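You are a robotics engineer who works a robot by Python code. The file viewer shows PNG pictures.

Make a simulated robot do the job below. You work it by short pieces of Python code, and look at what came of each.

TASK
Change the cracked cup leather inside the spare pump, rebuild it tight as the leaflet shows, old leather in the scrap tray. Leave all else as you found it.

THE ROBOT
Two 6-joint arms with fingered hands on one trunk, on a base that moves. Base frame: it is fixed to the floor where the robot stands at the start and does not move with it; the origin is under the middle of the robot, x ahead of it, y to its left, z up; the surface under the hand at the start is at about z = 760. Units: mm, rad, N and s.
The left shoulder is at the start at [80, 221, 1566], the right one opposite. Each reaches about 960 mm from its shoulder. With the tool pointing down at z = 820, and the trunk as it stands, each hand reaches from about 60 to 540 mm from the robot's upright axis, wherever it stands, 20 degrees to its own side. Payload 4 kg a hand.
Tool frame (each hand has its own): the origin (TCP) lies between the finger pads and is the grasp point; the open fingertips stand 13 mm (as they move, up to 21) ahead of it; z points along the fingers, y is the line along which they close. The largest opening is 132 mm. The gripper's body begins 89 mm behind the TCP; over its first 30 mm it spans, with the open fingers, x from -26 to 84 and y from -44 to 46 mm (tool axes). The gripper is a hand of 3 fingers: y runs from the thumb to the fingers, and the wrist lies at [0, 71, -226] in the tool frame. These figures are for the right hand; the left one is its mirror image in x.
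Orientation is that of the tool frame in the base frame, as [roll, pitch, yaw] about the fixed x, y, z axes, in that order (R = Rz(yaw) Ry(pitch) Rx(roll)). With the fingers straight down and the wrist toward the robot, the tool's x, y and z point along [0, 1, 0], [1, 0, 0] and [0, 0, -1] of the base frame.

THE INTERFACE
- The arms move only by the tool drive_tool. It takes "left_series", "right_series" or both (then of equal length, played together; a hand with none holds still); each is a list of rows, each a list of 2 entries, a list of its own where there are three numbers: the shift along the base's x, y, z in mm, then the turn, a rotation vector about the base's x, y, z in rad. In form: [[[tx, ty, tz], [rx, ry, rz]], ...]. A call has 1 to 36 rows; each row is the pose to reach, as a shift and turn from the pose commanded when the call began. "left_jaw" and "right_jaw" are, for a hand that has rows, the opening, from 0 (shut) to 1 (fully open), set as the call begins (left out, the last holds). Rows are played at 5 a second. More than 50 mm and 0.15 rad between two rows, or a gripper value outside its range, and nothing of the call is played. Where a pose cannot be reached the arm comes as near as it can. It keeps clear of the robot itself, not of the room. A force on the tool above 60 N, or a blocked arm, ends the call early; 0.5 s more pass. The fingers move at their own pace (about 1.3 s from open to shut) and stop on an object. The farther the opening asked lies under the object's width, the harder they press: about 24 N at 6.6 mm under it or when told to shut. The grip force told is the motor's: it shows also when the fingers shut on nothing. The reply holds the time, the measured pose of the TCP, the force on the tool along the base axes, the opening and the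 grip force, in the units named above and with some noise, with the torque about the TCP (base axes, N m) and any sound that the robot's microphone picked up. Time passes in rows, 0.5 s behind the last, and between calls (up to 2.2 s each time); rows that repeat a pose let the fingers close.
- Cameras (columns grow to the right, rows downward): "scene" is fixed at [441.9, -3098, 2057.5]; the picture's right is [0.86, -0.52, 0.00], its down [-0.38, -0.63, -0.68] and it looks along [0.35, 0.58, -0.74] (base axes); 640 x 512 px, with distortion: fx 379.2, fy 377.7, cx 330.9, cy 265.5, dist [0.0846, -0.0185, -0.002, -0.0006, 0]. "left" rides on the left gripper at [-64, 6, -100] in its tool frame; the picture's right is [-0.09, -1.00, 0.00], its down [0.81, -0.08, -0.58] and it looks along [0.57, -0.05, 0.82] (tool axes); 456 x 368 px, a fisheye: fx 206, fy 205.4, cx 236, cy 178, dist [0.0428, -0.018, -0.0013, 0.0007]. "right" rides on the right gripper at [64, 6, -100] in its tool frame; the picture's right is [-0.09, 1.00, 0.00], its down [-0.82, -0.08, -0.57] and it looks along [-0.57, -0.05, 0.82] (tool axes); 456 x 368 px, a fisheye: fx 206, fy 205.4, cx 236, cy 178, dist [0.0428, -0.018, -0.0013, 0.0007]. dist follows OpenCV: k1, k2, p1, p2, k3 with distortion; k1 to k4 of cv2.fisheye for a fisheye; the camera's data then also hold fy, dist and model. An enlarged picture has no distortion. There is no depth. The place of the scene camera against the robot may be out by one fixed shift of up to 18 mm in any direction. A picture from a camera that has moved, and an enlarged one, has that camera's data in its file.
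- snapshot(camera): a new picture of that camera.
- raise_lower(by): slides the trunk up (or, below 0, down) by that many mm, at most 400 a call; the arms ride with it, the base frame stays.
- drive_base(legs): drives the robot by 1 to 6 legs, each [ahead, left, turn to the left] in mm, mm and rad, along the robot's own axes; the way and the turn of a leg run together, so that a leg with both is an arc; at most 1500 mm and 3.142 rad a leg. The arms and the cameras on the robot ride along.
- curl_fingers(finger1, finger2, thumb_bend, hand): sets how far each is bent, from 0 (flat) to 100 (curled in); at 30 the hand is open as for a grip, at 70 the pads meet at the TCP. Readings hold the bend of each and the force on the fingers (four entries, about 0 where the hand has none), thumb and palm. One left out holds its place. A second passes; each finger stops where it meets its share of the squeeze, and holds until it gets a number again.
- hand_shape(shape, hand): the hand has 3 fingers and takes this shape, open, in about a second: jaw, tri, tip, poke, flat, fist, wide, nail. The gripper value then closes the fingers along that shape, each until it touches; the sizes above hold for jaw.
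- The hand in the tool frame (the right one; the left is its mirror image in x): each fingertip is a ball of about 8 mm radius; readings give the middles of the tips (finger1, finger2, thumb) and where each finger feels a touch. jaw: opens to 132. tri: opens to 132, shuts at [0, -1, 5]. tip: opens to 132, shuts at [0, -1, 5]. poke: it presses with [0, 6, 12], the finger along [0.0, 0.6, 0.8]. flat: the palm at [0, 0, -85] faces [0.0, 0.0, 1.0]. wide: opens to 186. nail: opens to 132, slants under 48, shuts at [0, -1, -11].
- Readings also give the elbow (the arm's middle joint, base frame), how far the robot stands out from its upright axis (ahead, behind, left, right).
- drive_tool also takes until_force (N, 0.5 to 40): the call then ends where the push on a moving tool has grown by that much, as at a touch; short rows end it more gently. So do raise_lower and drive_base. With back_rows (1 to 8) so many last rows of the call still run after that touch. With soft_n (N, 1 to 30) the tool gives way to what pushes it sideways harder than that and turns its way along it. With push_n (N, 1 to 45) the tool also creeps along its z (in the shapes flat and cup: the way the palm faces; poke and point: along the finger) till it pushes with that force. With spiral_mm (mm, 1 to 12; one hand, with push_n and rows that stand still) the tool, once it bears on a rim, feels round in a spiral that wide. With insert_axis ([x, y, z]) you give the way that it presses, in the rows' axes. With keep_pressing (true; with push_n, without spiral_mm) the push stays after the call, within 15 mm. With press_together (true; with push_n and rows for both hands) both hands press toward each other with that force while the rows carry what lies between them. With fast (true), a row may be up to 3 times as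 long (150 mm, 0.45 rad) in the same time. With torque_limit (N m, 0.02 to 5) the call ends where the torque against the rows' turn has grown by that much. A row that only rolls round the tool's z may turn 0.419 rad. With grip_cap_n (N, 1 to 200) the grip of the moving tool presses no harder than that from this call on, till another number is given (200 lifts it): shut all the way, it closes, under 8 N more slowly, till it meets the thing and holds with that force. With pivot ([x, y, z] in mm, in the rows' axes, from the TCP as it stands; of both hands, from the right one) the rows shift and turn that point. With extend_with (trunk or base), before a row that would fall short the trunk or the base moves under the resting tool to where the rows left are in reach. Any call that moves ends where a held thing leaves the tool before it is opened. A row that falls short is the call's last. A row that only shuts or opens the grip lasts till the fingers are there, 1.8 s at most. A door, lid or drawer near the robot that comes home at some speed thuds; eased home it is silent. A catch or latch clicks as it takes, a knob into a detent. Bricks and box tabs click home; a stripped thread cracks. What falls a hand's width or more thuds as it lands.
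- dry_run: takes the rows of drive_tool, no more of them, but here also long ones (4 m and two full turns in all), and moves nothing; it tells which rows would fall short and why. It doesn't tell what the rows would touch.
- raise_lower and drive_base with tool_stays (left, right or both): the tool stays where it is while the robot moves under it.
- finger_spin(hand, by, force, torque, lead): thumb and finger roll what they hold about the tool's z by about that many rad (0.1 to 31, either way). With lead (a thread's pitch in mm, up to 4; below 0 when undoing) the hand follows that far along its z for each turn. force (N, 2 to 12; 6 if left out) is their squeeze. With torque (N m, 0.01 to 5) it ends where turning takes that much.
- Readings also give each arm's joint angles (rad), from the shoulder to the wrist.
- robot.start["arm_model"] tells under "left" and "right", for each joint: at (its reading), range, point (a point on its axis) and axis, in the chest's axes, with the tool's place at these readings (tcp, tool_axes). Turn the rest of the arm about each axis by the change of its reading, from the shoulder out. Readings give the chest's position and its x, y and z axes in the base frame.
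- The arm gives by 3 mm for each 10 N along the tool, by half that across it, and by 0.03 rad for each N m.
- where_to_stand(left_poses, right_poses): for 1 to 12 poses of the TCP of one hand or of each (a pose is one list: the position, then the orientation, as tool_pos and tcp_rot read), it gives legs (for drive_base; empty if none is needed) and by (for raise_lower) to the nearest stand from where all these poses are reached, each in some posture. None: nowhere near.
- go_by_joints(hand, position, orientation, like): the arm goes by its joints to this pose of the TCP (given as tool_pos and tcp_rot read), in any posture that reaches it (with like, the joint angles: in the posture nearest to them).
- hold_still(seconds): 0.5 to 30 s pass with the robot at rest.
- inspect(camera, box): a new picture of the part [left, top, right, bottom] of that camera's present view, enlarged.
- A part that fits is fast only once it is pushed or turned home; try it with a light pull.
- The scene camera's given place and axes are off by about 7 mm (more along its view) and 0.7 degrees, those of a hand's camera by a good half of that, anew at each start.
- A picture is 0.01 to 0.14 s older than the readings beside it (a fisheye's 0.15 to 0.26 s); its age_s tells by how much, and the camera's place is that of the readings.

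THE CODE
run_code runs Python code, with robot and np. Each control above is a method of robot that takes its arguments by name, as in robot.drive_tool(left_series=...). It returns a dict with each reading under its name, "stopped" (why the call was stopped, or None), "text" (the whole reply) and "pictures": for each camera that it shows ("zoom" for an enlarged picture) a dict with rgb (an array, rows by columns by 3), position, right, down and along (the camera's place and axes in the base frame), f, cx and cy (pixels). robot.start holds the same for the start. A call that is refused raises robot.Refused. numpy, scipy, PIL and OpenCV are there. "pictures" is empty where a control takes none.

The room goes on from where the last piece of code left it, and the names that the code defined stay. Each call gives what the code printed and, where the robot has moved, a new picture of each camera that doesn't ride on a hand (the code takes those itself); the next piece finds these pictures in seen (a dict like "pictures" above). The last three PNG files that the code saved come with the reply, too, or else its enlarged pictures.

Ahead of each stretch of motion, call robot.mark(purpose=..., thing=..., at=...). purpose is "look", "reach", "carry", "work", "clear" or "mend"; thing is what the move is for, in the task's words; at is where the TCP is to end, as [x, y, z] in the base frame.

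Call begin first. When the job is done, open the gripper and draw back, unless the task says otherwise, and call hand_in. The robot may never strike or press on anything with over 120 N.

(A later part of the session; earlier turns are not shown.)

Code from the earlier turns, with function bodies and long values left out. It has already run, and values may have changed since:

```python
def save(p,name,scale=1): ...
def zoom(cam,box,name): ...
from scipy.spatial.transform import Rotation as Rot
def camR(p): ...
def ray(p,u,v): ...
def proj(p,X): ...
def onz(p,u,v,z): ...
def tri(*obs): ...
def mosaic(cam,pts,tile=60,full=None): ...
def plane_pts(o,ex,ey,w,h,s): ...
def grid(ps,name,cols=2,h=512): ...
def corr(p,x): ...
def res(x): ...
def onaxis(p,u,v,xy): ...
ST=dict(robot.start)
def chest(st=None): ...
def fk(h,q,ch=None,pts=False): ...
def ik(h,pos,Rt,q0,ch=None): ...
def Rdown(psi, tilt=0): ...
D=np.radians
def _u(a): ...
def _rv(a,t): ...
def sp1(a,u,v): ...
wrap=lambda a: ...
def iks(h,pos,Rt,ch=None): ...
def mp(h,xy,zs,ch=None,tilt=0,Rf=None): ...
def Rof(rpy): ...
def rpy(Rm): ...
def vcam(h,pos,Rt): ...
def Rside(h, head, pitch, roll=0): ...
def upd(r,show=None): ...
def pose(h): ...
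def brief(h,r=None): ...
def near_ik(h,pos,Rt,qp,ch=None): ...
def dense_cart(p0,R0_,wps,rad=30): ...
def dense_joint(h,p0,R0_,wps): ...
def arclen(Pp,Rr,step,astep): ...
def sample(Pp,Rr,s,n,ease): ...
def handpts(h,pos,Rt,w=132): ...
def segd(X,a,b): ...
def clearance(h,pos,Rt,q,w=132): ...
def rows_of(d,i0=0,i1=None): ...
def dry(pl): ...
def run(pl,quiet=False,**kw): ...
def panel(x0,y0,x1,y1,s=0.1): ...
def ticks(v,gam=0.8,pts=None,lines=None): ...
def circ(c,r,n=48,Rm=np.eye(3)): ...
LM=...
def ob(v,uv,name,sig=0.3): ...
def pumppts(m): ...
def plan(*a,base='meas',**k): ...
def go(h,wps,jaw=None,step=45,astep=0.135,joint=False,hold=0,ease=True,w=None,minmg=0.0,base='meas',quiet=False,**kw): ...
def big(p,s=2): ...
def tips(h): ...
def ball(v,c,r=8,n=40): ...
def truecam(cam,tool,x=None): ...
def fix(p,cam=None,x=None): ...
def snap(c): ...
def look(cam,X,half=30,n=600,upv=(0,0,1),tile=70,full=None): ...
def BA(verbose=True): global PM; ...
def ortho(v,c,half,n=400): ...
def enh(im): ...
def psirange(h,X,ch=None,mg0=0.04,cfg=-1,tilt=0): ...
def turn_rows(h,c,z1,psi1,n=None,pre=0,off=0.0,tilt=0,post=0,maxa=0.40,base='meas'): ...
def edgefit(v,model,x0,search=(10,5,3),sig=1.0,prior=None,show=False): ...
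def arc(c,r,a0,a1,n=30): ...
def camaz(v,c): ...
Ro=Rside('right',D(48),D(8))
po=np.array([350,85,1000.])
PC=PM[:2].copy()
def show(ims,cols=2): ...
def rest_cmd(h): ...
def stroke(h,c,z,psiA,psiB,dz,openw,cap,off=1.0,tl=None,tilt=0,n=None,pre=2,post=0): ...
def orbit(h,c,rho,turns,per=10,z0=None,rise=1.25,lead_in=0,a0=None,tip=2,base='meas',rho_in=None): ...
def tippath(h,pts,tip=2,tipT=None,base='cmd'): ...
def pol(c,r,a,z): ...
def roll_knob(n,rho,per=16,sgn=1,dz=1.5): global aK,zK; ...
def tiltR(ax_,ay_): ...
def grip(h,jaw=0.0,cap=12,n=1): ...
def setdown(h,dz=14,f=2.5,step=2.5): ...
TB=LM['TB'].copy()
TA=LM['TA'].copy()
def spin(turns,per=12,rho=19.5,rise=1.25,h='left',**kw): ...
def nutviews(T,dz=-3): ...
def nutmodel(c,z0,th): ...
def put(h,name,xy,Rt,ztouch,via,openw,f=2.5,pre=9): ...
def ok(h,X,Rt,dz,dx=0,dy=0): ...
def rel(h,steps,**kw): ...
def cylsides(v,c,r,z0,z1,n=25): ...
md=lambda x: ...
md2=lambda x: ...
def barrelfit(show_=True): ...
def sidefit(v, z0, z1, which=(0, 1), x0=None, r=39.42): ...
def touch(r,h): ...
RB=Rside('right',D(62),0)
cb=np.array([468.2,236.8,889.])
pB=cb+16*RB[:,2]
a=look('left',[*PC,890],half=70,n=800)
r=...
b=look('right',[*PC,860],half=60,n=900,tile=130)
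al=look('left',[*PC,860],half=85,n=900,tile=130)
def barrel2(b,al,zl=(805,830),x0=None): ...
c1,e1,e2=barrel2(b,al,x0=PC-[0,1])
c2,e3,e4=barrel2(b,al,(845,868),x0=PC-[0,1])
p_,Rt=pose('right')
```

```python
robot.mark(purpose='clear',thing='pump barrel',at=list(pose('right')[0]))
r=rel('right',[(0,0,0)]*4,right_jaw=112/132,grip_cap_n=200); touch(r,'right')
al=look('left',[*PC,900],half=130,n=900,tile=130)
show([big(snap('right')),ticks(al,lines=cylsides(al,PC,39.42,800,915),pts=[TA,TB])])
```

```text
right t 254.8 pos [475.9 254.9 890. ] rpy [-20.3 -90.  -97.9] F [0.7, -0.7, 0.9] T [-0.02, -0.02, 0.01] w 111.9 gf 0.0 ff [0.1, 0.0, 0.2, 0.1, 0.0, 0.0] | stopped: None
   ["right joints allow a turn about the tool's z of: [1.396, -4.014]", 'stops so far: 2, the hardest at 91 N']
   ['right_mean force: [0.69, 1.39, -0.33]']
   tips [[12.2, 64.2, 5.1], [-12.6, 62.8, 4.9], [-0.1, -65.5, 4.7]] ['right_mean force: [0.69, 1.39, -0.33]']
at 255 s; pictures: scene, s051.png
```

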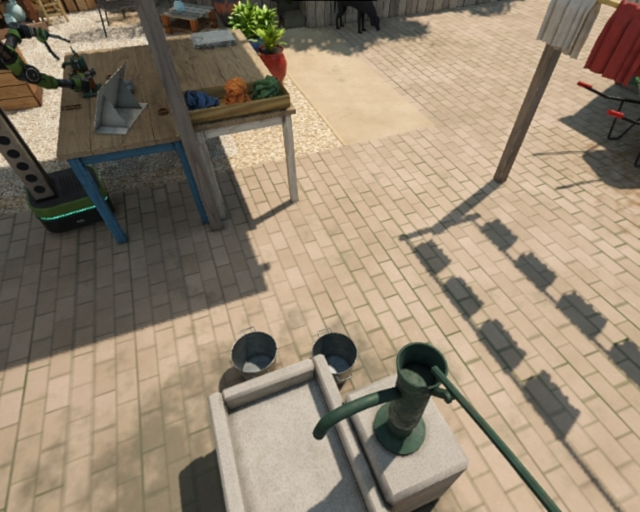

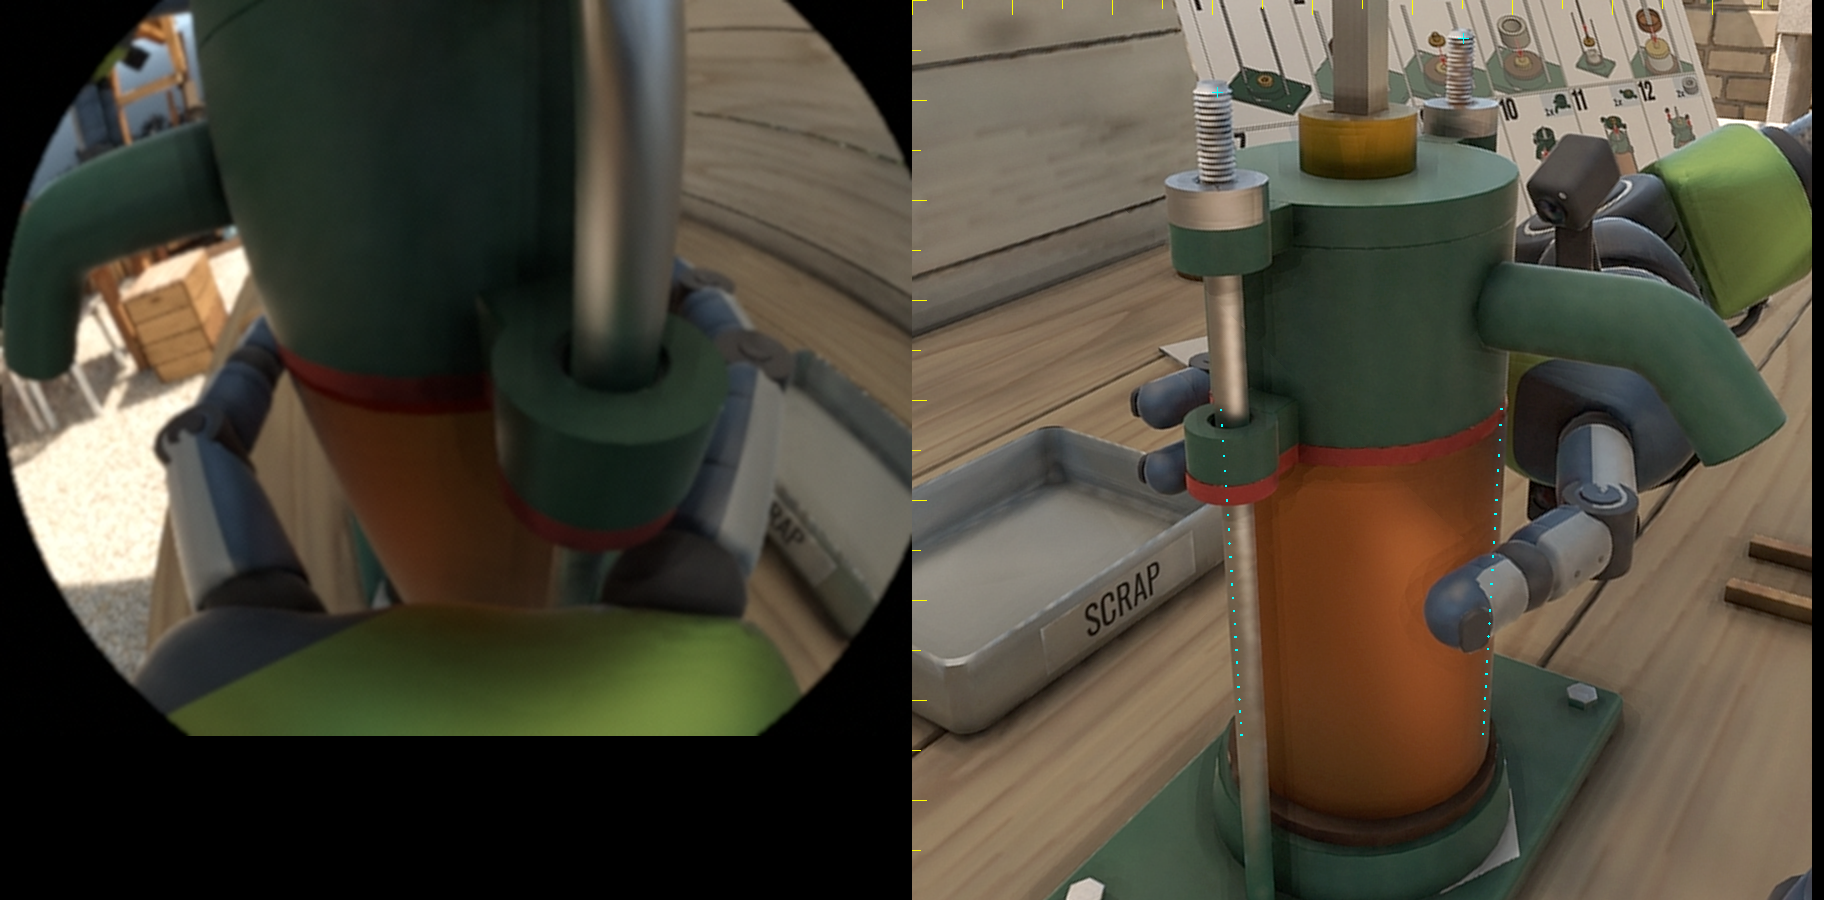

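```python
import inspect as _ins
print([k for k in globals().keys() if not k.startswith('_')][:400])
for h in ('left','right'):
    p,R=pose(h); print(h,p.round(1),R.round(3))
a=big(snap('left')); b=big(snap('right'))
show([a,b],2)
```

```text
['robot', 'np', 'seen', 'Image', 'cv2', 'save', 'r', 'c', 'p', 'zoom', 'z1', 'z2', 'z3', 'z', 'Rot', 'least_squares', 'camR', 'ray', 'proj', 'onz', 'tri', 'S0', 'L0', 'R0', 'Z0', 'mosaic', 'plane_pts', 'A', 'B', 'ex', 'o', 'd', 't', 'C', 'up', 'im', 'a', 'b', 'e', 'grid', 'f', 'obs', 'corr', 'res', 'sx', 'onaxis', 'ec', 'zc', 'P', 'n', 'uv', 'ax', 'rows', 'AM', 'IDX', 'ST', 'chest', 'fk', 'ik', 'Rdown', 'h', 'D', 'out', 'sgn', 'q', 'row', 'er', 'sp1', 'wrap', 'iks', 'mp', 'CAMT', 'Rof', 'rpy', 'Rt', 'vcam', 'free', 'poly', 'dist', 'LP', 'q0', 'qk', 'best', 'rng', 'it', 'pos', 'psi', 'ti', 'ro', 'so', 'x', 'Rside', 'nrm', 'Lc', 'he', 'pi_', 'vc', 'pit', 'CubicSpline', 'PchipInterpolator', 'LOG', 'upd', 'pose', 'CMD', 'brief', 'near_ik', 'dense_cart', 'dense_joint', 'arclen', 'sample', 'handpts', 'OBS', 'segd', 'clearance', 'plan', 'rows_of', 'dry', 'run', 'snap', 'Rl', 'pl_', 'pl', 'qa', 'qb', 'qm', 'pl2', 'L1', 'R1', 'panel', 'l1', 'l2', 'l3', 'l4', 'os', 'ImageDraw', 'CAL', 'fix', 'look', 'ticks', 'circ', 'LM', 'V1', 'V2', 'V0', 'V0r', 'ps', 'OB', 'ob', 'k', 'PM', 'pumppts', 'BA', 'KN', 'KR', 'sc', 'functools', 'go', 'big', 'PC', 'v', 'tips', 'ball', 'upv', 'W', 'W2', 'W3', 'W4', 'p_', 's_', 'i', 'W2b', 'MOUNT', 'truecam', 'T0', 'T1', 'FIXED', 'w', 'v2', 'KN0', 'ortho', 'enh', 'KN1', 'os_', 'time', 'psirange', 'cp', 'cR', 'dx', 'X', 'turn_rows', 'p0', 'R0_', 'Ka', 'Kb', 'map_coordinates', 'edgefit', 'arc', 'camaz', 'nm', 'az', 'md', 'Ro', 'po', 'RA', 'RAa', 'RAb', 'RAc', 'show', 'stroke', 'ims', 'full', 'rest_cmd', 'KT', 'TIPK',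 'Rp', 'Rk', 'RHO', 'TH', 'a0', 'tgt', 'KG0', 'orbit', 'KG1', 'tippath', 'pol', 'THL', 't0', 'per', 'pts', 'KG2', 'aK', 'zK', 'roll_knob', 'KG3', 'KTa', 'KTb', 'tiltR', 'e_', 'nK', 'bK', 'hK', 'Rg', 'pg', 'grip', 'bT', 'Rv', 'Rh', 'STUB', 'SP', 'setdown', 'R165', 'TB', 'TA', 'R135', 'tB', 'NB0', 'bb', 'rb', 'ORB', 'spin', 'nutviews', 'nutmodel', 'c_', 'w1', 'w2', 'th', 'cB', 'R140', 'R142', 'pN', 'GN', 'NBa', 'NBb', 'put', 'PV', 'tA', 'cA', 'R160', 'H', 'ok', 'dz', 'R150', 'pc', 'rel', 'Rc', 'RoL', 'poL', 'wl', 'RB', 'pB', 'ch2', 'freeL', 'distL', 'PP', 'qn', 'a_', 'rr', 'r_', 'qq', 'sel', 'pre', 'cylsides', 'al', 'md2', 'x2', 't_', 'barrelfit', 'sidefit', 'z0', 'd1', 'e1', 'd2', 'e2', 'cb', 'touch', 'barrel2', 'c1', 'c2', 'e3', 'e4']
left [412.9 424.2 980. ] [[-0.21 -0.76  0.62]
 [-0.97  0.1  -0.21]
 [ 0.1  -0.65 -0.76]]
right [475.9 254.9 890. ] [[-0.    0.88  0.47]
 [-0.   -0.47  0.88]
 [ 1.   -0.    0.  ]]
at 255 s; pictures: s052.png
```

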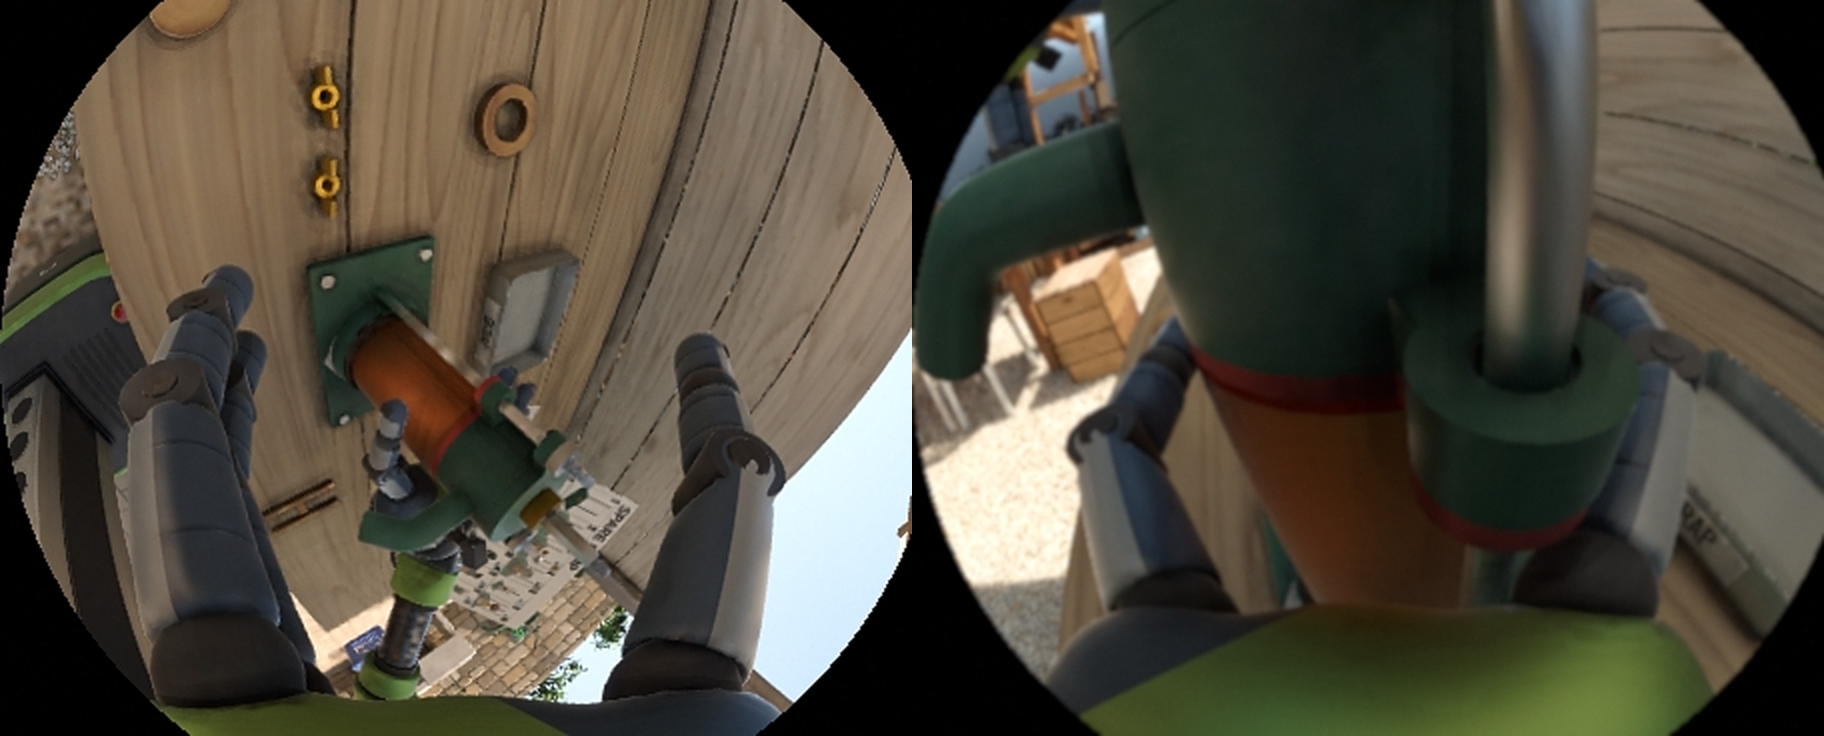

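```python
TA=np.array(TA);TB=np.array(TB)
v1=look('left',[TB[0],TB[1],985],half=35,n=640)
v2=look('left',[PC[0],PC[1],985],half=90,n=640)
s=snap('scene')
show([ticks(v1,lines=[circ(np.array([TB[0],TB[1],987]),10.9),circ(np.array([TB[0],TB[1],979]),10.9)]),ticks(v2),s['rgb']],3)
```

```text
at 255 s; pictures: s053.png
```

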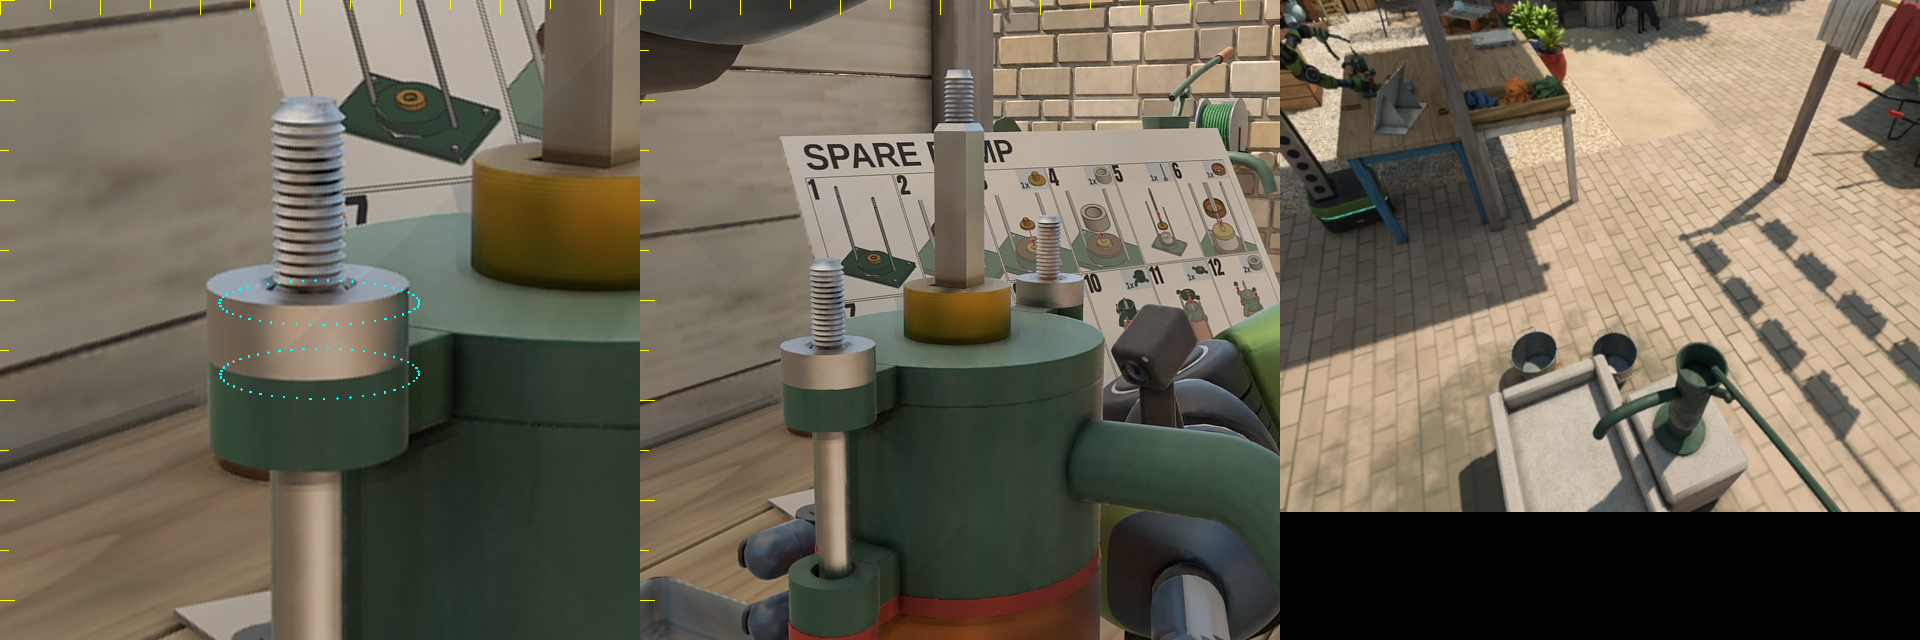

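```python
print(psirange('left',[TA[0],TA[1],988]),psirange('left',[TA[0],TA[1],1040]),psirange('left',[TB[0],TB[1],1040]),psirange('left',[615,430,780]))
pR,RR=pose('right')
R150=Rdown(D(150))
hB=np.array([TB[0],TB[1],1010.])-1.65*R150[:,1]
wl=[(np.array([TB[0]-25,TB[1]+75,1060.]),Rot.from_matrix([pose('left')[1],R150]).mean([0.35,0.65]).as_matrix(),40),(hB+[0,0,45],R150,25),(hB,R150)]
wr=[(pR-135*RR[:,2],RR,30),(po,Ro)]
pl=plan(left=wl,right=wr,w=112)
dry(pl)
for p_,r_ in zip(pl['left']['P'],pl['right']['P']): print(p_.round(0),r_.round(0))
```

```text
[[-174, -114], [102, 162]] [[-174, -129], [114, 159]] [[-156, -108], [129, 177]] [[-180, -165], [-150, -63], [105, 177]]
left rows 8 min margin 0.19@5 max dq 0.17 q [ 0.3   0.08  0.    2.18  0.5  -1.72  2.53] {'pump': 46, 'rod': 47, 'rodB': 44}
right rows 8 min margin 0.51@7 max dq 0.24 q [-0.49 -0.49  0.    2.06  1.45 -1.05  0.15] {'pump': 11, 'rodA': 5, 'rodB': 49, 'spout': 22}
['every row is in reach']
[418. 416. 991.] [466. 236. 890.]
[ 428.  401. 1012.] [447. 201. 890.]
[ 438.  386. 1032.] [428. 166. 890.]
[ 448.  369. 1051.] [408. 135. 900.]
[ 460.  342. 1058.] [390. 118. 930.]
[ 473.  305. 1056.] [372. 103. 962.]
[ 478.  290. 1028.] [357.  91. 987.]
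[ 478.  290. 1010.] [ 350.   85. 1000.]
at 255 s; pictures: scene
```

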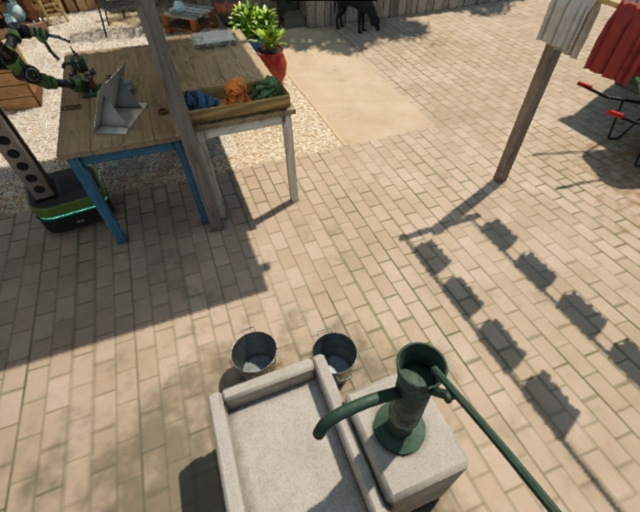

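```python
print(psirange('right',[TA[0],TA[1],988]),psirange('right',[TA[0],TA[1],1040]),psirange('right',[615,400,780]),psirange('right',[311,37,780]))
robot.mark(purpose='reach',thing='left spacer',at=[float(x) for x in hB-[0,0,21.5]])
r=run(pl,left_jaw=38/132,grip_cap_n=200)
a=look('right',[TB[0],TB[1],995],half=36,n=640); b=look('left',[TB[0],TB[1],990],half=36,n=640,upv=-pose('left')[1][:,0])
c=look('right',[PC[0],PC[1],990],half=100,n=640)
sp=lambda T,z0=979:[circ(np.array([T[0],T[1],z0+8]),10.9),circ(np.array([T[0],T[1],z0]),10.9)]
show([ticks(a,pts=[TB],lines=sp(TB)+[ball(a,t) for t in tips('left')]),ticks(b,pts=[TB],lines=sp(TB)+[ball(b,t) for t in tips('left')]),ticks(c)],3)
```

```text
[[-180, -144], [-123, -45], [135, 177]] [[-180, -147], [-120, -54], [147, 177]] [] [[-180, -141], [-123, -15], [111, 177]]
left t 257.1 pos [ 477.8  288.6 1008.7] rpy [-179.9   -0.2 -120. ] F [-0.2, -0.3, 0.0] T [0.0, -0.02, 0.0] w 37.9 gf 0.0 ff [0.1, 0.0, 0.0, 0.0, 0.0, 0.0] | stopped: None
   ["left joints allow a turn about the tool's z of: [0.524, -0.524]", "right joints allow a turn about the tool's z of: [1.222, -4.538]", 'stops so far: 2, the hardest at 91 N']
right t 257.1 pos [347.6  78.6 999.2] rpy [-178.9  -82.1   47.1] F [0.4, -0.2, -0.6] T [0.0, 0.01, -0.02] w 111.9 gf 0.0 ff [0.0, 0.1, 0.0, 0.1, 0.0, 0.1] | stopped: None
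   ["left joints allow a turn about the tool's z of: [0.524, -0.524]", "right joints allow a turn about the tool's z of: [1.222, -4.538]", 'stops so far: 2, the hardest at 91 N']
at 257 s; pictures: scene, s054.png
```

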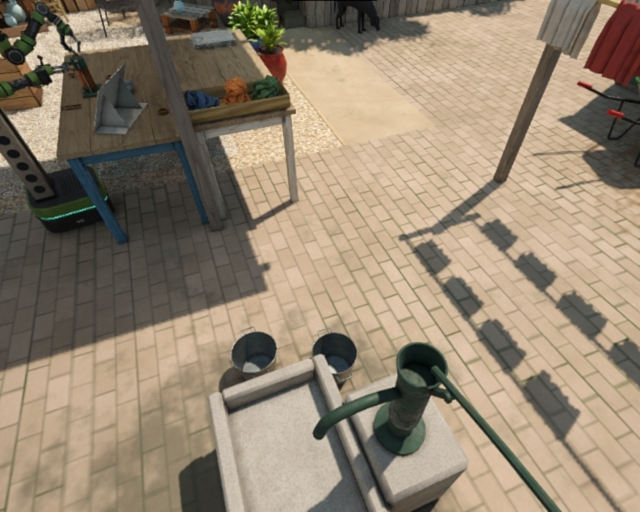

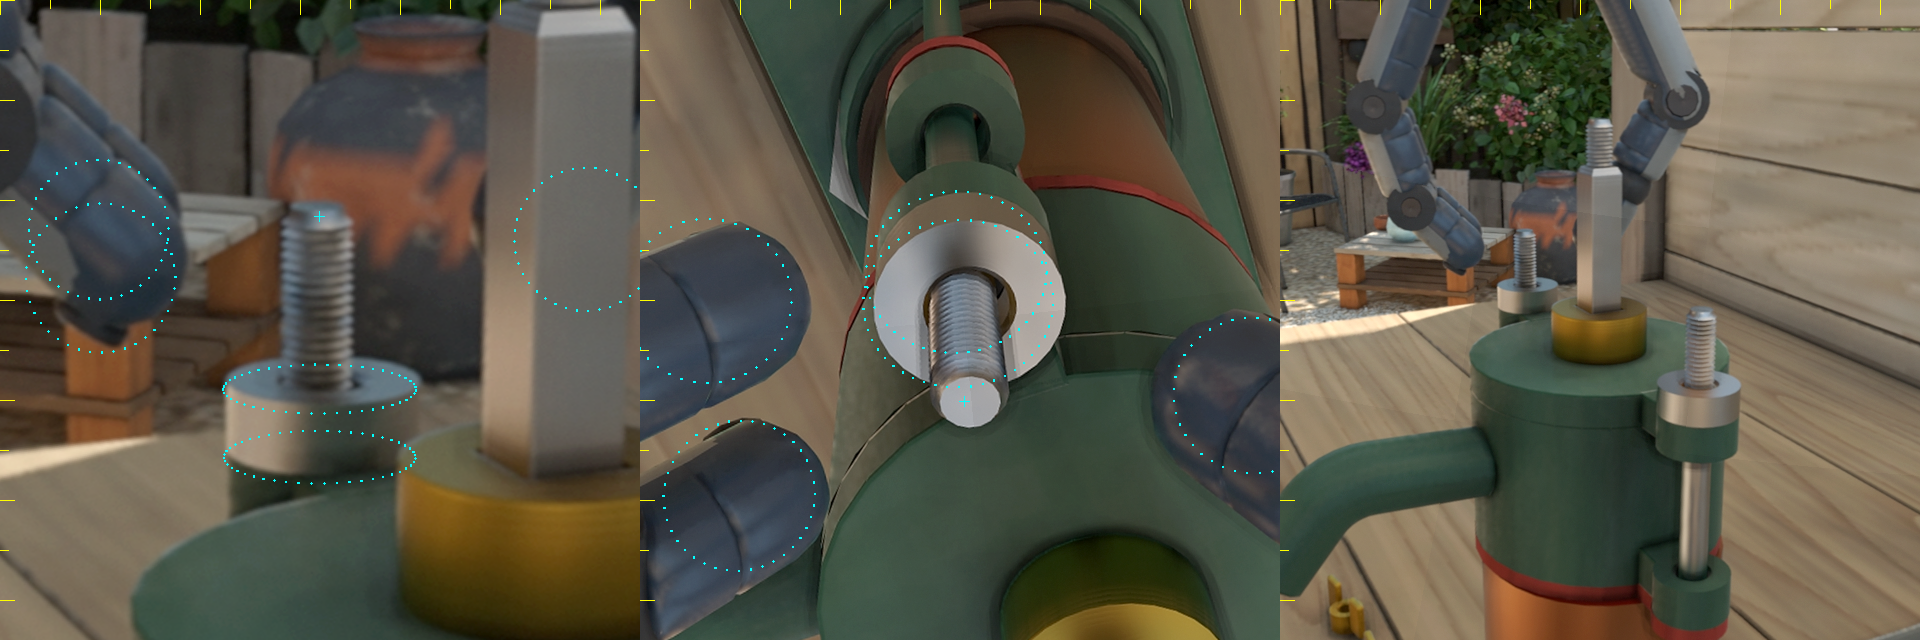

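```python
upd(robot.hold_still(seconds=0.5)); brief('left')
gB=np.array([TB[0],TB[1],988.6])-2.25*R150[:,1]
r=go('left',[(gB,R150)],step=8,until_force=4,jaw=32/132)
assert not r['stopped']
r=grip('left',jaw=14/132,cap=6,n=2); touch(r,'left')
a=look('right',[TB[0],TB[1],988],half=30,n=640); b=look('left',[TB[0],TB[1],987],half=36,n=640,upv=-pose('left')[1][:,0])
show([ticks(a,pts=[TB],lines=sp(TB)+[ball(a,t) for t in tips('left')]),ticks(b,pts=[TB],lines=sp(TB)+[ball(b,t) for t in tips('left')])],2)
```

```text
left t 257.6 pos [ 476.5  289.7 1009.9] rpy [-179.8   -0.2 -120. ] F [0.1, -0.1, 0.0] T [0.02, -0.02, -0.03] w 38.4 gf 0.1 ff [0.0, 0.1, 0.1, 0.1, 0.0, 0.1] | stopped: None
left rows 4 min margin 0.30@0 max dq 0.02 q [ 0.3   0.05  0.    2.14  0.49 -1.66  2.5 ] {'pump': 20, 'rod': 30, 'rodB': 5, 'spout': 44}
left t 259.1 pos [481.1 287.5 987.9] rpy [-179.9    0.3 -119.9] F [0.7, 0.2, 0.2] T [-0.03, 0.0, 0.02] w 31.6 gf 0.1 ff [0.0, 0.1, 0.0, 0.0, 0.0, 0.0] | stopped: None
   ["left joints allow a turn about the tool's z of: [0.698, -0.524]", 'stops so far: 2, the hardest at 91 N']
left t 260.2 pos [480.3 288.2 986.3] rpy [-179.9    0.3 -119.9] F [-1.3, 0.5, 0.5] T [0.02, 0.02, -0.03] w 16.4 gf 6.0 ff [2.3, 2.0, 0.0, 0.0, 2.8, 0.0] | stopped: None
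   ["left joints allow a turn about the tool's z of: [0.698, -0.524]", 'stops so far: 2, the hardest at 91 N']
   tips [[-12.0, 16.1, 5.0], [11.5, 14.3, 5.2], [0.4, -14.2, 3.0]]
   tips [[-12.0, 16.1, 5.0], [11.5, 14.3, 5.2], [0.4, -14.2, 3.0]] ['left_mean force: [-0.32, 0.54, -0.08]', 'left_touch: [[-6.8, 10.2, 5.3], [6.6, 9.8, 5.0], [0.1, -7.0, 4.2]]']
at 260 s; pictures: scene, s055.png
```

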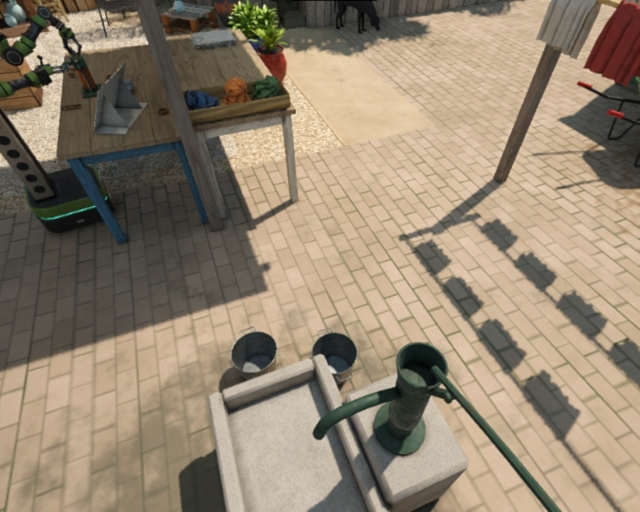

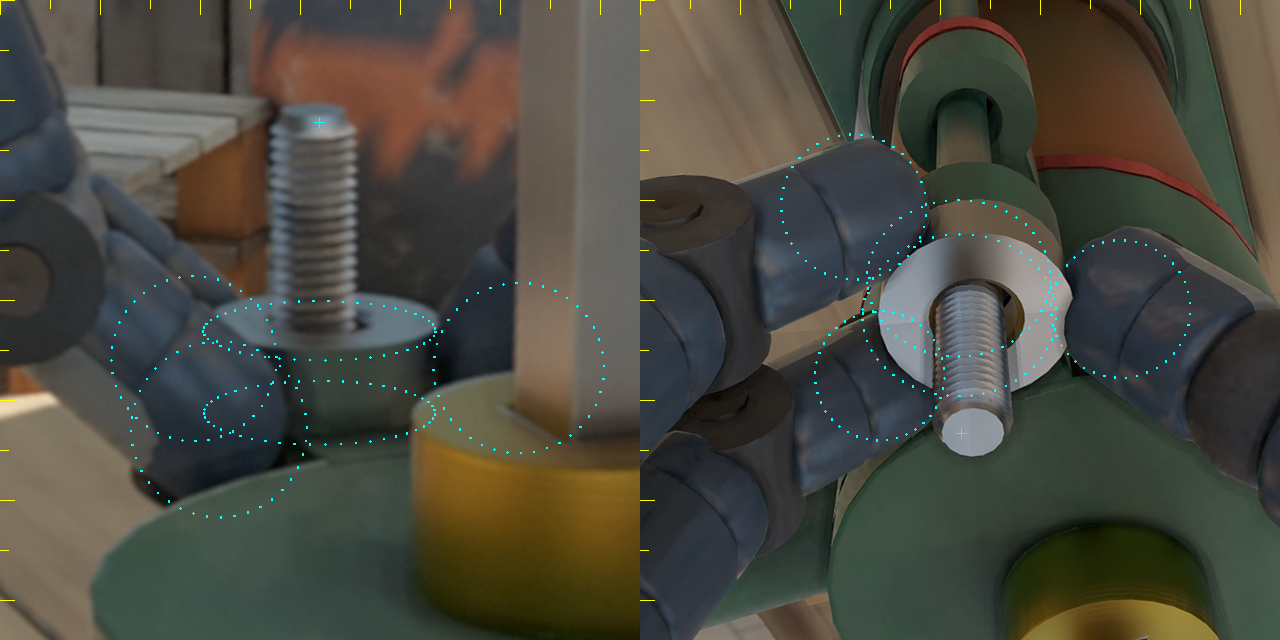

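```python
robot.mark(purpose='carry',thing='left spacer',at=[610.,430.,779.])
r=rel('left',[(0,0,3),(0,0,8),(0,0,15),(0,0,23),(0,0,32)],until_force=6); touch(r,'left')
a=look('right',[TB[0],TB[1],1003],half=36,n=640); b=look('left',pose('left')[0]+[0,0,-5],half=36,n=640,upv=-pose('left')[1][:,0])
c=look('left',[629,411,765],half=50,n=640)
show([ticks(a),ticks(b),ticks(c,lines=[circ(np.array([629,411,769.]),32.5),circ(np.array([629,411,769.]),19)])],3)
```

```text
left t 262.2 pos [ 480.   289.3 1020.2] rpy [-179.9    0.3 -119.9] F [1.1, -0.3, 0.0] T [-0.05, 0.0, -0.02] w 15.8 gf 5.7 ff [2.3, 2.0, 0.1, 0.0, 3.9, 0.0] | stopped: None
   ["left joints allow a turn about the tool's z of: [0.524, -0.524]", 'stops so far: 2, the hardest at 91 N']
   tips [[-12.0, 16.1, 5.0], [11.5, 14.3, 5.2], [0.4, -14.2, 3.0]] ['left_touch: [[-7.5, 10.6, 5.3], [6.2, 9.0, 4.7], [-0.1, -7.6, 3.6]]']
at 262 s; pictures: scene, s056.png
```

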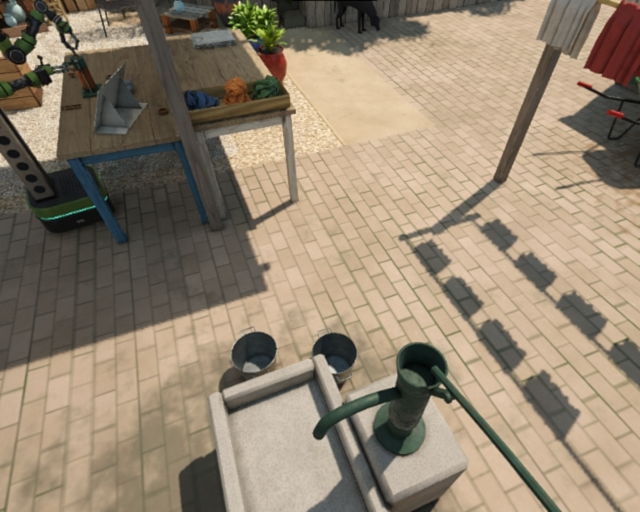

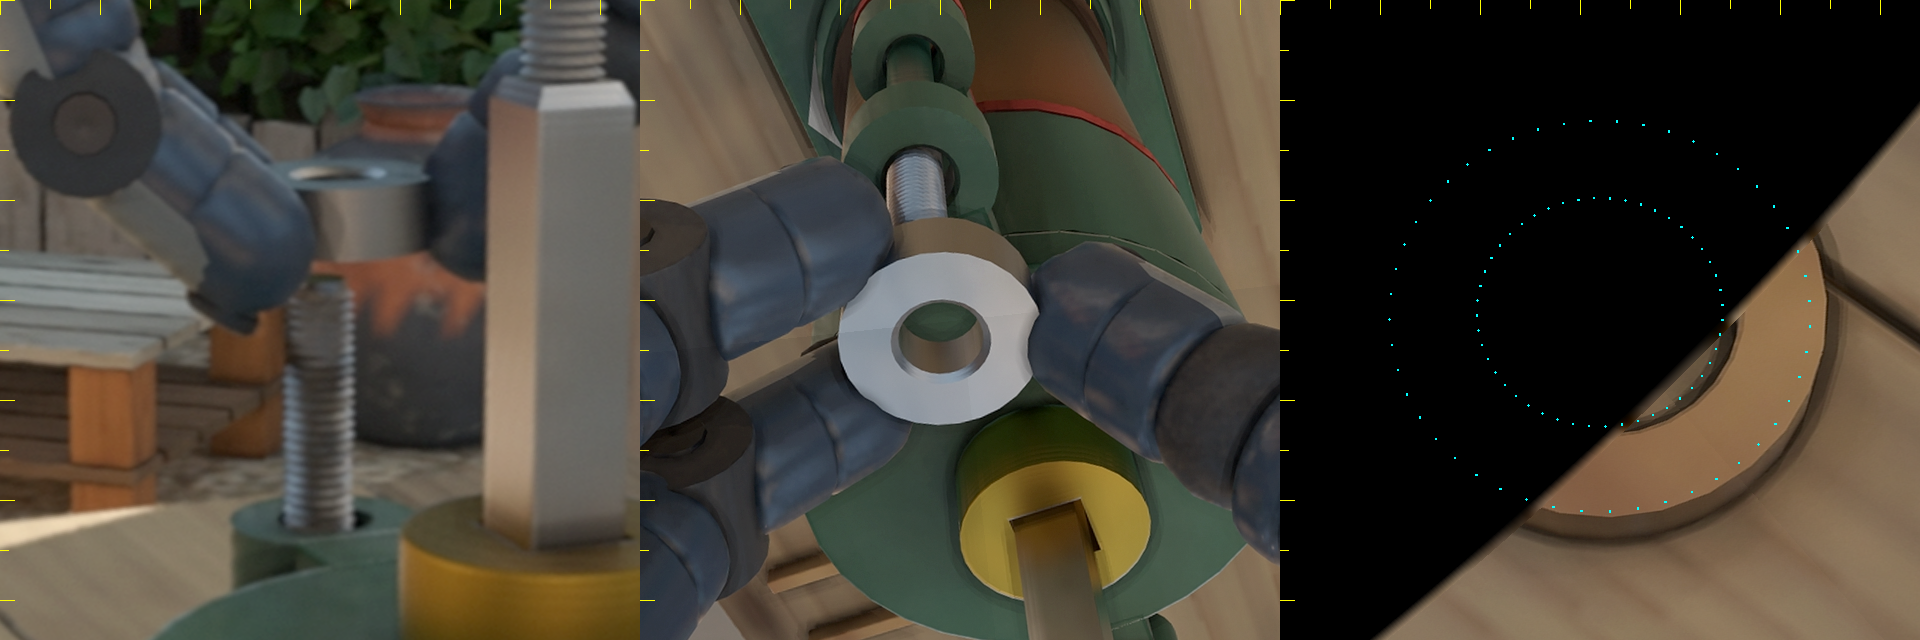

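```python
a=look('left',[311,37,763],half=70,n=640); b=look('right',[311,37,763],half=70,n=640); c=look('right',[629,411,765],half=60,n=640)
show([ticks(a),ticks(b),ticks(c,lines=[circ(np.array([629,411,769.]),32.5),circ(np.array([629,411,769.]),19)]),big(snap('left'),1.4),big(snap('right'),1.4),ticks(look('right',[439,681,763],half=70,n=640))],3)
```

```text
Traceback (most recent call last):
  File "code93", line 2, in <module>
    show([ticks(a),ticks(b),ticks(c,lines=[circ(np.array([629,411,769.]),32.5),circ(np.array([629,411,769.]),19)]),big(snap('left'),1.4),big(snap('right'),1.4),ticks(look('right',[439,681,763],half=70,n=640))],3)
                                                                                                                   ~~~^^^^^^^^^^^^^^^^^^
  File "code17", line 10, in big
    def big(p,s=2): return np.array(Image.fromarray(p['rgb']).resize((p['rgb'].shape[1]*s,p['rgb'].shape[0]*s),Image.LANCZOS))
                                    ~~~~~~~~~~~~~~~~~~~~~~~~~~~~~~~~^^^^^^^^^^^^^^^^^^^^^^^^^^^^^^^^^^^^^^^^^^^^^^^^^^^^^^^^^
TypeError: 'float' object cannot be interpreted as an integer
at 262 s; pictures: 1059_zoom.png, 1060_zoom.png, 1063_zoom.png
```

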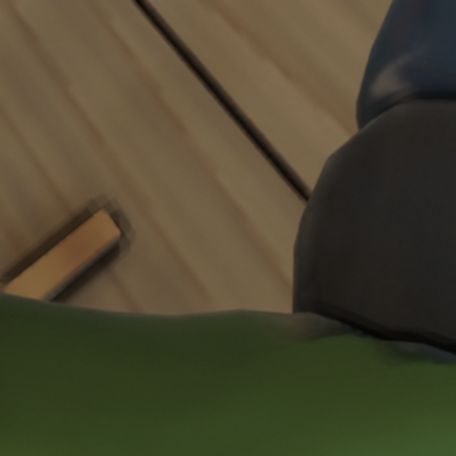

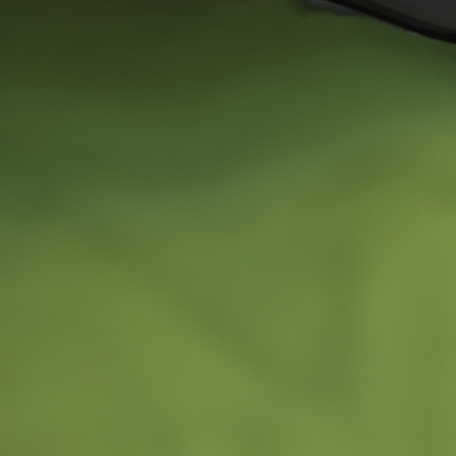

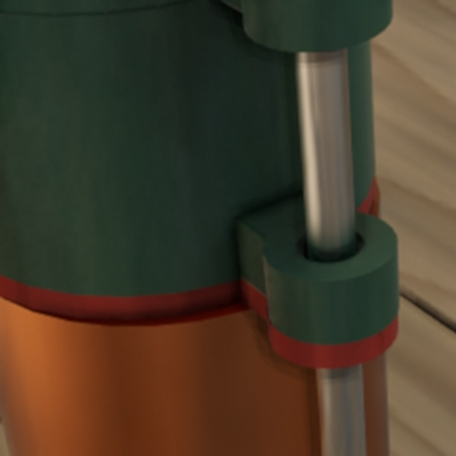

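```python
print({k:np.round(v,1) for k,v in LM.items()})
for ps in (-170,-175,175,-45,-50):
    for z in (988,1015,1040):
        print(ps,z,[(q.round(2),round(mg,2)) for q,mg in iks('right',[TA[0],TA[1],z],Rdown(D(ps))) if mg>-0.1])
print(ST['right_joint angles'])
print(psirange('right',[365,125,778]),psirange('right',[365,125,860]),psirange('left',[385,440,778]),psirange('left',[385,440,860]))
```

```text
{'B1': array([527.1, 306.5, 775.2]), 'B2': array([434.6, 322.6, 775.2]), 'B3': array([406.6, 161.3, 775.2]), 'B4': array([499.2, 145.2, 775.2]), 'LBL': array([594.1, -20.2, 771.4]), 'LTL': array([ 721.8, -109. , 1023.8]), 'Hr': array([310.8,  37.2, 762.1]), 'TB': array([ 476.8,  291.1, 1006.8]), 'TA': array([ 456.9,  176.7, 1006.8])}
-170 988 [(array([-0.89,  0.38,  0.  ,  1.67,  2.71,  1.5 ,  0.62]), 0.16), (array([-0.89,  0.38,  0.  ,  1.67, -0.44, -1.5 , -2.52]), 0.48)]
-170 1015 [(array([-0.89,  0.41,  0.  ,  1.71,  2.71,  1.56,  0.59]), 0.16), (array([-0.89,  0.41,  0.  ,  1.71, -0.44, -1.56, -2.55]), 0.44)]
-170 1040 [(array([-0.89,  0.44,  0.  ,  1.75,  2.71,  1.62,  0.57]), 0.16), (array([-0.89,  0.44,  0.  ,  1.75, -0.44, -1.62, -2.58]), 0.39)]
-175 988 [(array([-0.9 ,  0.39,  0.  ,  1.66,  2.66,  1.53,  0.7 ]), 0.21), (array([-0.9 ,  0.39,  0.  ,  1.66, -0.49, -1.53, -2.44]), 0.47)]
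-175 1015 [(array([-0.9 ,  0.42,  0.  ,  1.7 ,  2.66,  1.6 ,  0.67]), 0.21), (array([-0.9 ,  0.42,  0.  ,  1.7 , -0.48, -1.6 , -2.47]), 0.41)]
-175 1040 [(array([-0.9 ,  0.45,  0.  ,  1.73,  2.66,  1.65,  0.64]), 0.21), (array([-0.9 ,  0.45,  0.  ,  1.73, -0.49, -1.65, -2.5 ]), 0.36)]
175 988 [(array([-0.92,  0.42,  0.  ,  1.62,  2.57,  1.61,  0.85]), 0.29), (array([-0.92,  0.42,  0.  ,  1.62, -0.57, -1.61, -2.29]), 0.4)]
175 1015 [(array([-0.92,  0.45,  0.  ,  1.66,  2.57,  1.67,  0.82]), 0.3), (array([-0.92,  0.45,  0.  ,  1.66, -0.57, -1.67, -2.33]), 0.34)]
175 1040 [(array([-0.92,  0.47,  0.  ,  1.69,  2.56,  1.72,  0.78]), 0.29), (array([-0.92,  0.47,  0.  ,  1.69, -0.58, -1.72, -2.36]), 0.29)]
-45 988 [(array([-0.68,  0.53,  0.  ,  1.43, -2.39,  1.94, -1.39]), 0.07), (array([-0.68,  0.53,  0.  ,  1.43,  0.75, -1.94,  1.76]), 0.07)]
-45 1015 [(array([-0.68,  0.56,  0.  ,  1.47, -2.37,  1.98, -1.34]), 0.02), (array([-0.68,  0.56,  0.  ,  1.47,  0.77, -1.98,  1.81]), 0.02)]
-45 1040 [(array([-0.68,  0.58,  0.  ,  1.51, -2.35,  2.03, -1.29]), -0.02), (array([-0.68,  0.58,  0.  ,  1.51,  0.79, -2.03,  1.85]), -0.02)]
-50 988 [(array([-0.68,  0.52,  0.  ,  1.46, -2.4 ,  1.89, -1.32]), 0.12), (array([-0.68,  0.52,  0.  ,  1.46,  0.74, -1.89,  1.83]), 0.12)]
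-50 1015 [(array([-0.68,  0.54,  0.  ,  1.5 , -2.38,  1.94, -1.27]), 0.07), (array([-0.68,  0.54,  0.  ,  1.5 ,  0.76, -1.94,  1.87]), 0.07)]
-50 1040 [(array([-0.68,  0.57,  0.  ,  1.53, -2.36,  1.98, -1.22]), 0.03), (array([-0.68,  0.57,  0.  ,  1.53,  0.78, -1.98,  1.92]), 0.03)]
[-0.466, -0.513, 0.0, 2.07, 1.461, -1.079, 0.129]
[[-180, -138], [-123, 0], [99, 177]] [[-180, -138], [-120, -24], [126, 177]] [[-180, -153], [-138, -24], [96, 177]] [[-180, -153], [-135, -45], [117, 177]]
at 262 s; pictures: none, as the robot has not moved
```

```python
RA_=Rdown(D(-170)); R160=Rdown(D(160))
hA=np.array([TA[0],TA[1],1012.])-1.8*RA_[:,1]
qA=[-0.89,0.41,0,1.71,-0.44,-1.56,-2.55]
pl=plan(right=[(hA+[-25,-35,50],RA_,qA),(hA+[0,0,25],RA_,qA),(hA,RA_,qA)],joint=('right',),w=60,astep=0.14)
for p_,R_ in zip(pl['right']['P'],pl['right']['R']): print(p_.round(0),R_[:,2].round(2),R_[:,1].round(2))
pL=pose('left')[0]
wl=[(pL+[-10,25,25],R150,20),(np.array([395,425,960.]),R160,70),(np.array([385,440,800.]),R160)]
pl=plan(left=wl,right=[(hA+[-25,-35,50],RA_,qA),(hA+[0,0,25],RA_,qA),(hA,RA_,qA)],joint=('right',),w=60,astep=0.14)
dry(pl)
for i in range(len(pl['left']['P'])):
    X1,r1=handpts('left',pl['left']['P'][i],pl['left']['R'][i],16); X2,r2=handpts('right',pl['right']['P'][i],pl['right']['R'][i],100)
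    print(i,pl['left']['P'][i].round(0),(np.linalg.norm(X1[:,None]-X2[None],axis=2)-r1[:,None]-r2[None]).min().round(0))
```

```text
right rows 33 min margin 0.28@29 max dq 0.11 q [-0.89  0.41  0.    1.7  -0.43 -1.55 -2.55] {'pump': 39, 'rod': 41, 'rodA': 19}
[ 345.   83. 1002.] [ 0.65  0.75 -0.11] [ 0.76 -0.65  0.06]
[ 341.   90. 1005.] [ 0.62  0.78 -0.07] [ 0.78 -0.6   0.18]
[ 336.   98. 1008.] [ 0.59  0.81 -0.03] [ 0.78 -0.55  0.3 ]
[ 330.  105. 1010.] [ 0.54  0.84 -0.  ] [ 0.77 -0.49  0.41]
[ 323.  112. 1012.] [0.49 0.87 0.03] [ 0.74 -0.43  0.52]
[ 316.  119. 1012.] [0.43 0.9  0.05] [ 0.7  -0.36  0.61]
[ 308.  125. 1012.] [0.36 0.93 0.06] [ 0.65 -0.3   0.7 ]
[ 299.  131. 1010.] [0.29 0.96 0.06] [ 0.58 -0.23  0.78]
[ 291.  135. 1007.] [0.21 0.98 0.05] [ 0.51 -0.16  0.85]
[ 283.  139. 1003.] [0.14 0.99 0.04] [ 0.42 -0.09  0.9 ]
[275. 143. 998.] [0.06 1.   0.01] [ 0.33 -0.03  0.94]
[267. 145. 992.] [-0.02  1.   -0.02] [0.23 0.03 0.97]
[260. 145. 986.] [-0.1   0.99 -0.07] [0.12 0.08 0.99]
[255. 145. 978.] [-0.17  0.98 -0.12] [0.01 0.12 0.99]
[250. 144. 971.] [-0.24  0.95 -0.18] [-0.1   0.16  0.98]
[247. 141. 962.] [-0.3   0.92 -0.24] [-0.2   0.19  0.96]
[246. 138. 954.] [-0.36  0.88 -0.31] [-0.31  0.2   0.93]
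[246. 133. 947.] [-0.4   0.83 -0.39] [-0.41  0.21  0.89]
[249. 128. 939.] [-0.44  0.77 -0.46] [-0.51  0.22  0.83]
[253. 122. 933.] [-0.46  0.7  -0.54] [-0.6   0.21  0.77]
[260. 115. 928.] [-0.47  0.63 -0.62] [-0.68  0.19  0.71]
[269. 109. 925.] [-0.47  0.55 -0.69] [-0.75  0.17  0.64]
[281. 102. 924.] [-0.45  0.46 -0.76] [-0.82  0.13  0.56]
[295.  96. 926.] [-0.42  0.37 -0.83] [-0.87  0.09  0.49]
[312.  91. 931.] [-0.38  0.28 -0.88] [-0.91  0.05  0.41]
[332.  87. 941.] [-0.32  0.19 -0.93] [-0.95  0.    0.33]
[355.  88. 958.] [-0.25  0.1  -0.96] [-0.97 -0.05  0.24]
[382.  94. 984.] [-0.16  0.02 -0.99] [-0.98 -0.1   0.15]
[ 408.  110. 1016.] [-0.07 -0.02 -1.  ] [-0.99 -0.14  0.08]
[ 427.  131. 1049.] [-0.02 -0.01 -1.  ] [-0.99 -0.17  0.02]
[ 447.  161. 1055.] [ 0. -0. -1.] [-0.98 -0.17  0.  ]
[ 460.  178. 1029.] [ 0.  0. -1.] [-0.98 -0.17 -0.  ]
[ 459.  177. 1012.] [ 0. -0. -1.] [-0.98 -0.17 -0.  ]
left rows 33 min margin 0.19@3 max dq 0.03 q [ 0.79 -0.1   0.    1.73  0.64 -1.34  1.95] {'pump': 49, 'rod': 43, 'rodB': 18, 'knob': 57, 'table': 26}
right rows 33 min margin 0.28@29 max dq 0.11 q [-0.89  0.41  0.    1.7  -0.43 -1.55 -2.55] {'pump': 39, 'rod': 41, 'rodA': 19}
['right hand would fall short: row 24, 25, 26 (row 24: joint 4 at its end (1 is at the shoulder); short by 5.0 mm and 2.583 rad; another posture of the arm reaches the last pose; with extend_with the robot looks for a place from which the rows are in reach)']
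0 [ 478.  293. 1024.] 208.0
1 [ 475.  301. 1032.] 215.0
2 [ 472.  309. 1038.] 221.0
3 [ 467.  318. 1040.] 221.0
4 [ 462.  326. 1036.] 216.0
5 [ 457.  334. 1030.] 212.0
6 [ 452.  341. 1024.] 209.0
7 [ 446.  349. 1018.] 209.0
8 [ 441.  357. 1013.] 209.0
9 [ 436.  364. 1007.] 209.0
10 [ 431.  372. 1001.] 212.0
11 [426. 379. 995.] 216.0
12 [421. 386. 989.] 222.0
13 [417. 393. 982.] 229.0
14 [412. 400. 975.] 237.0
15 [408. 406. 967.] 245.0
16 [404. 411. 958.] 253.0
17 [401. 416. 949.] 262.0
18 [398. 420. 940.] 270.0
19 [396. 424. 930.] 277.0
20 [394. 427. 919.] 284.0
21 [392. 429. 909.] 290.0
22 [391. 431. 899.] 292.0
23 [390. 432. 888.] 288.0
24 [390. 433. 877.] 283.0
25 [389. 434. 866.] 279.0
26 [388. 435. 856.] 276.0
27 [388. 436. 845.] 273.0
28 [387. 437. 834.] 267.0
29 [386. 438. 824.] 264.0
30 [386. 439. 813.] 241.0
31 [385. 440. 804.] 222.0
32 [385. 440. 800.] 219.0
at 262 s; pictures: scene
```

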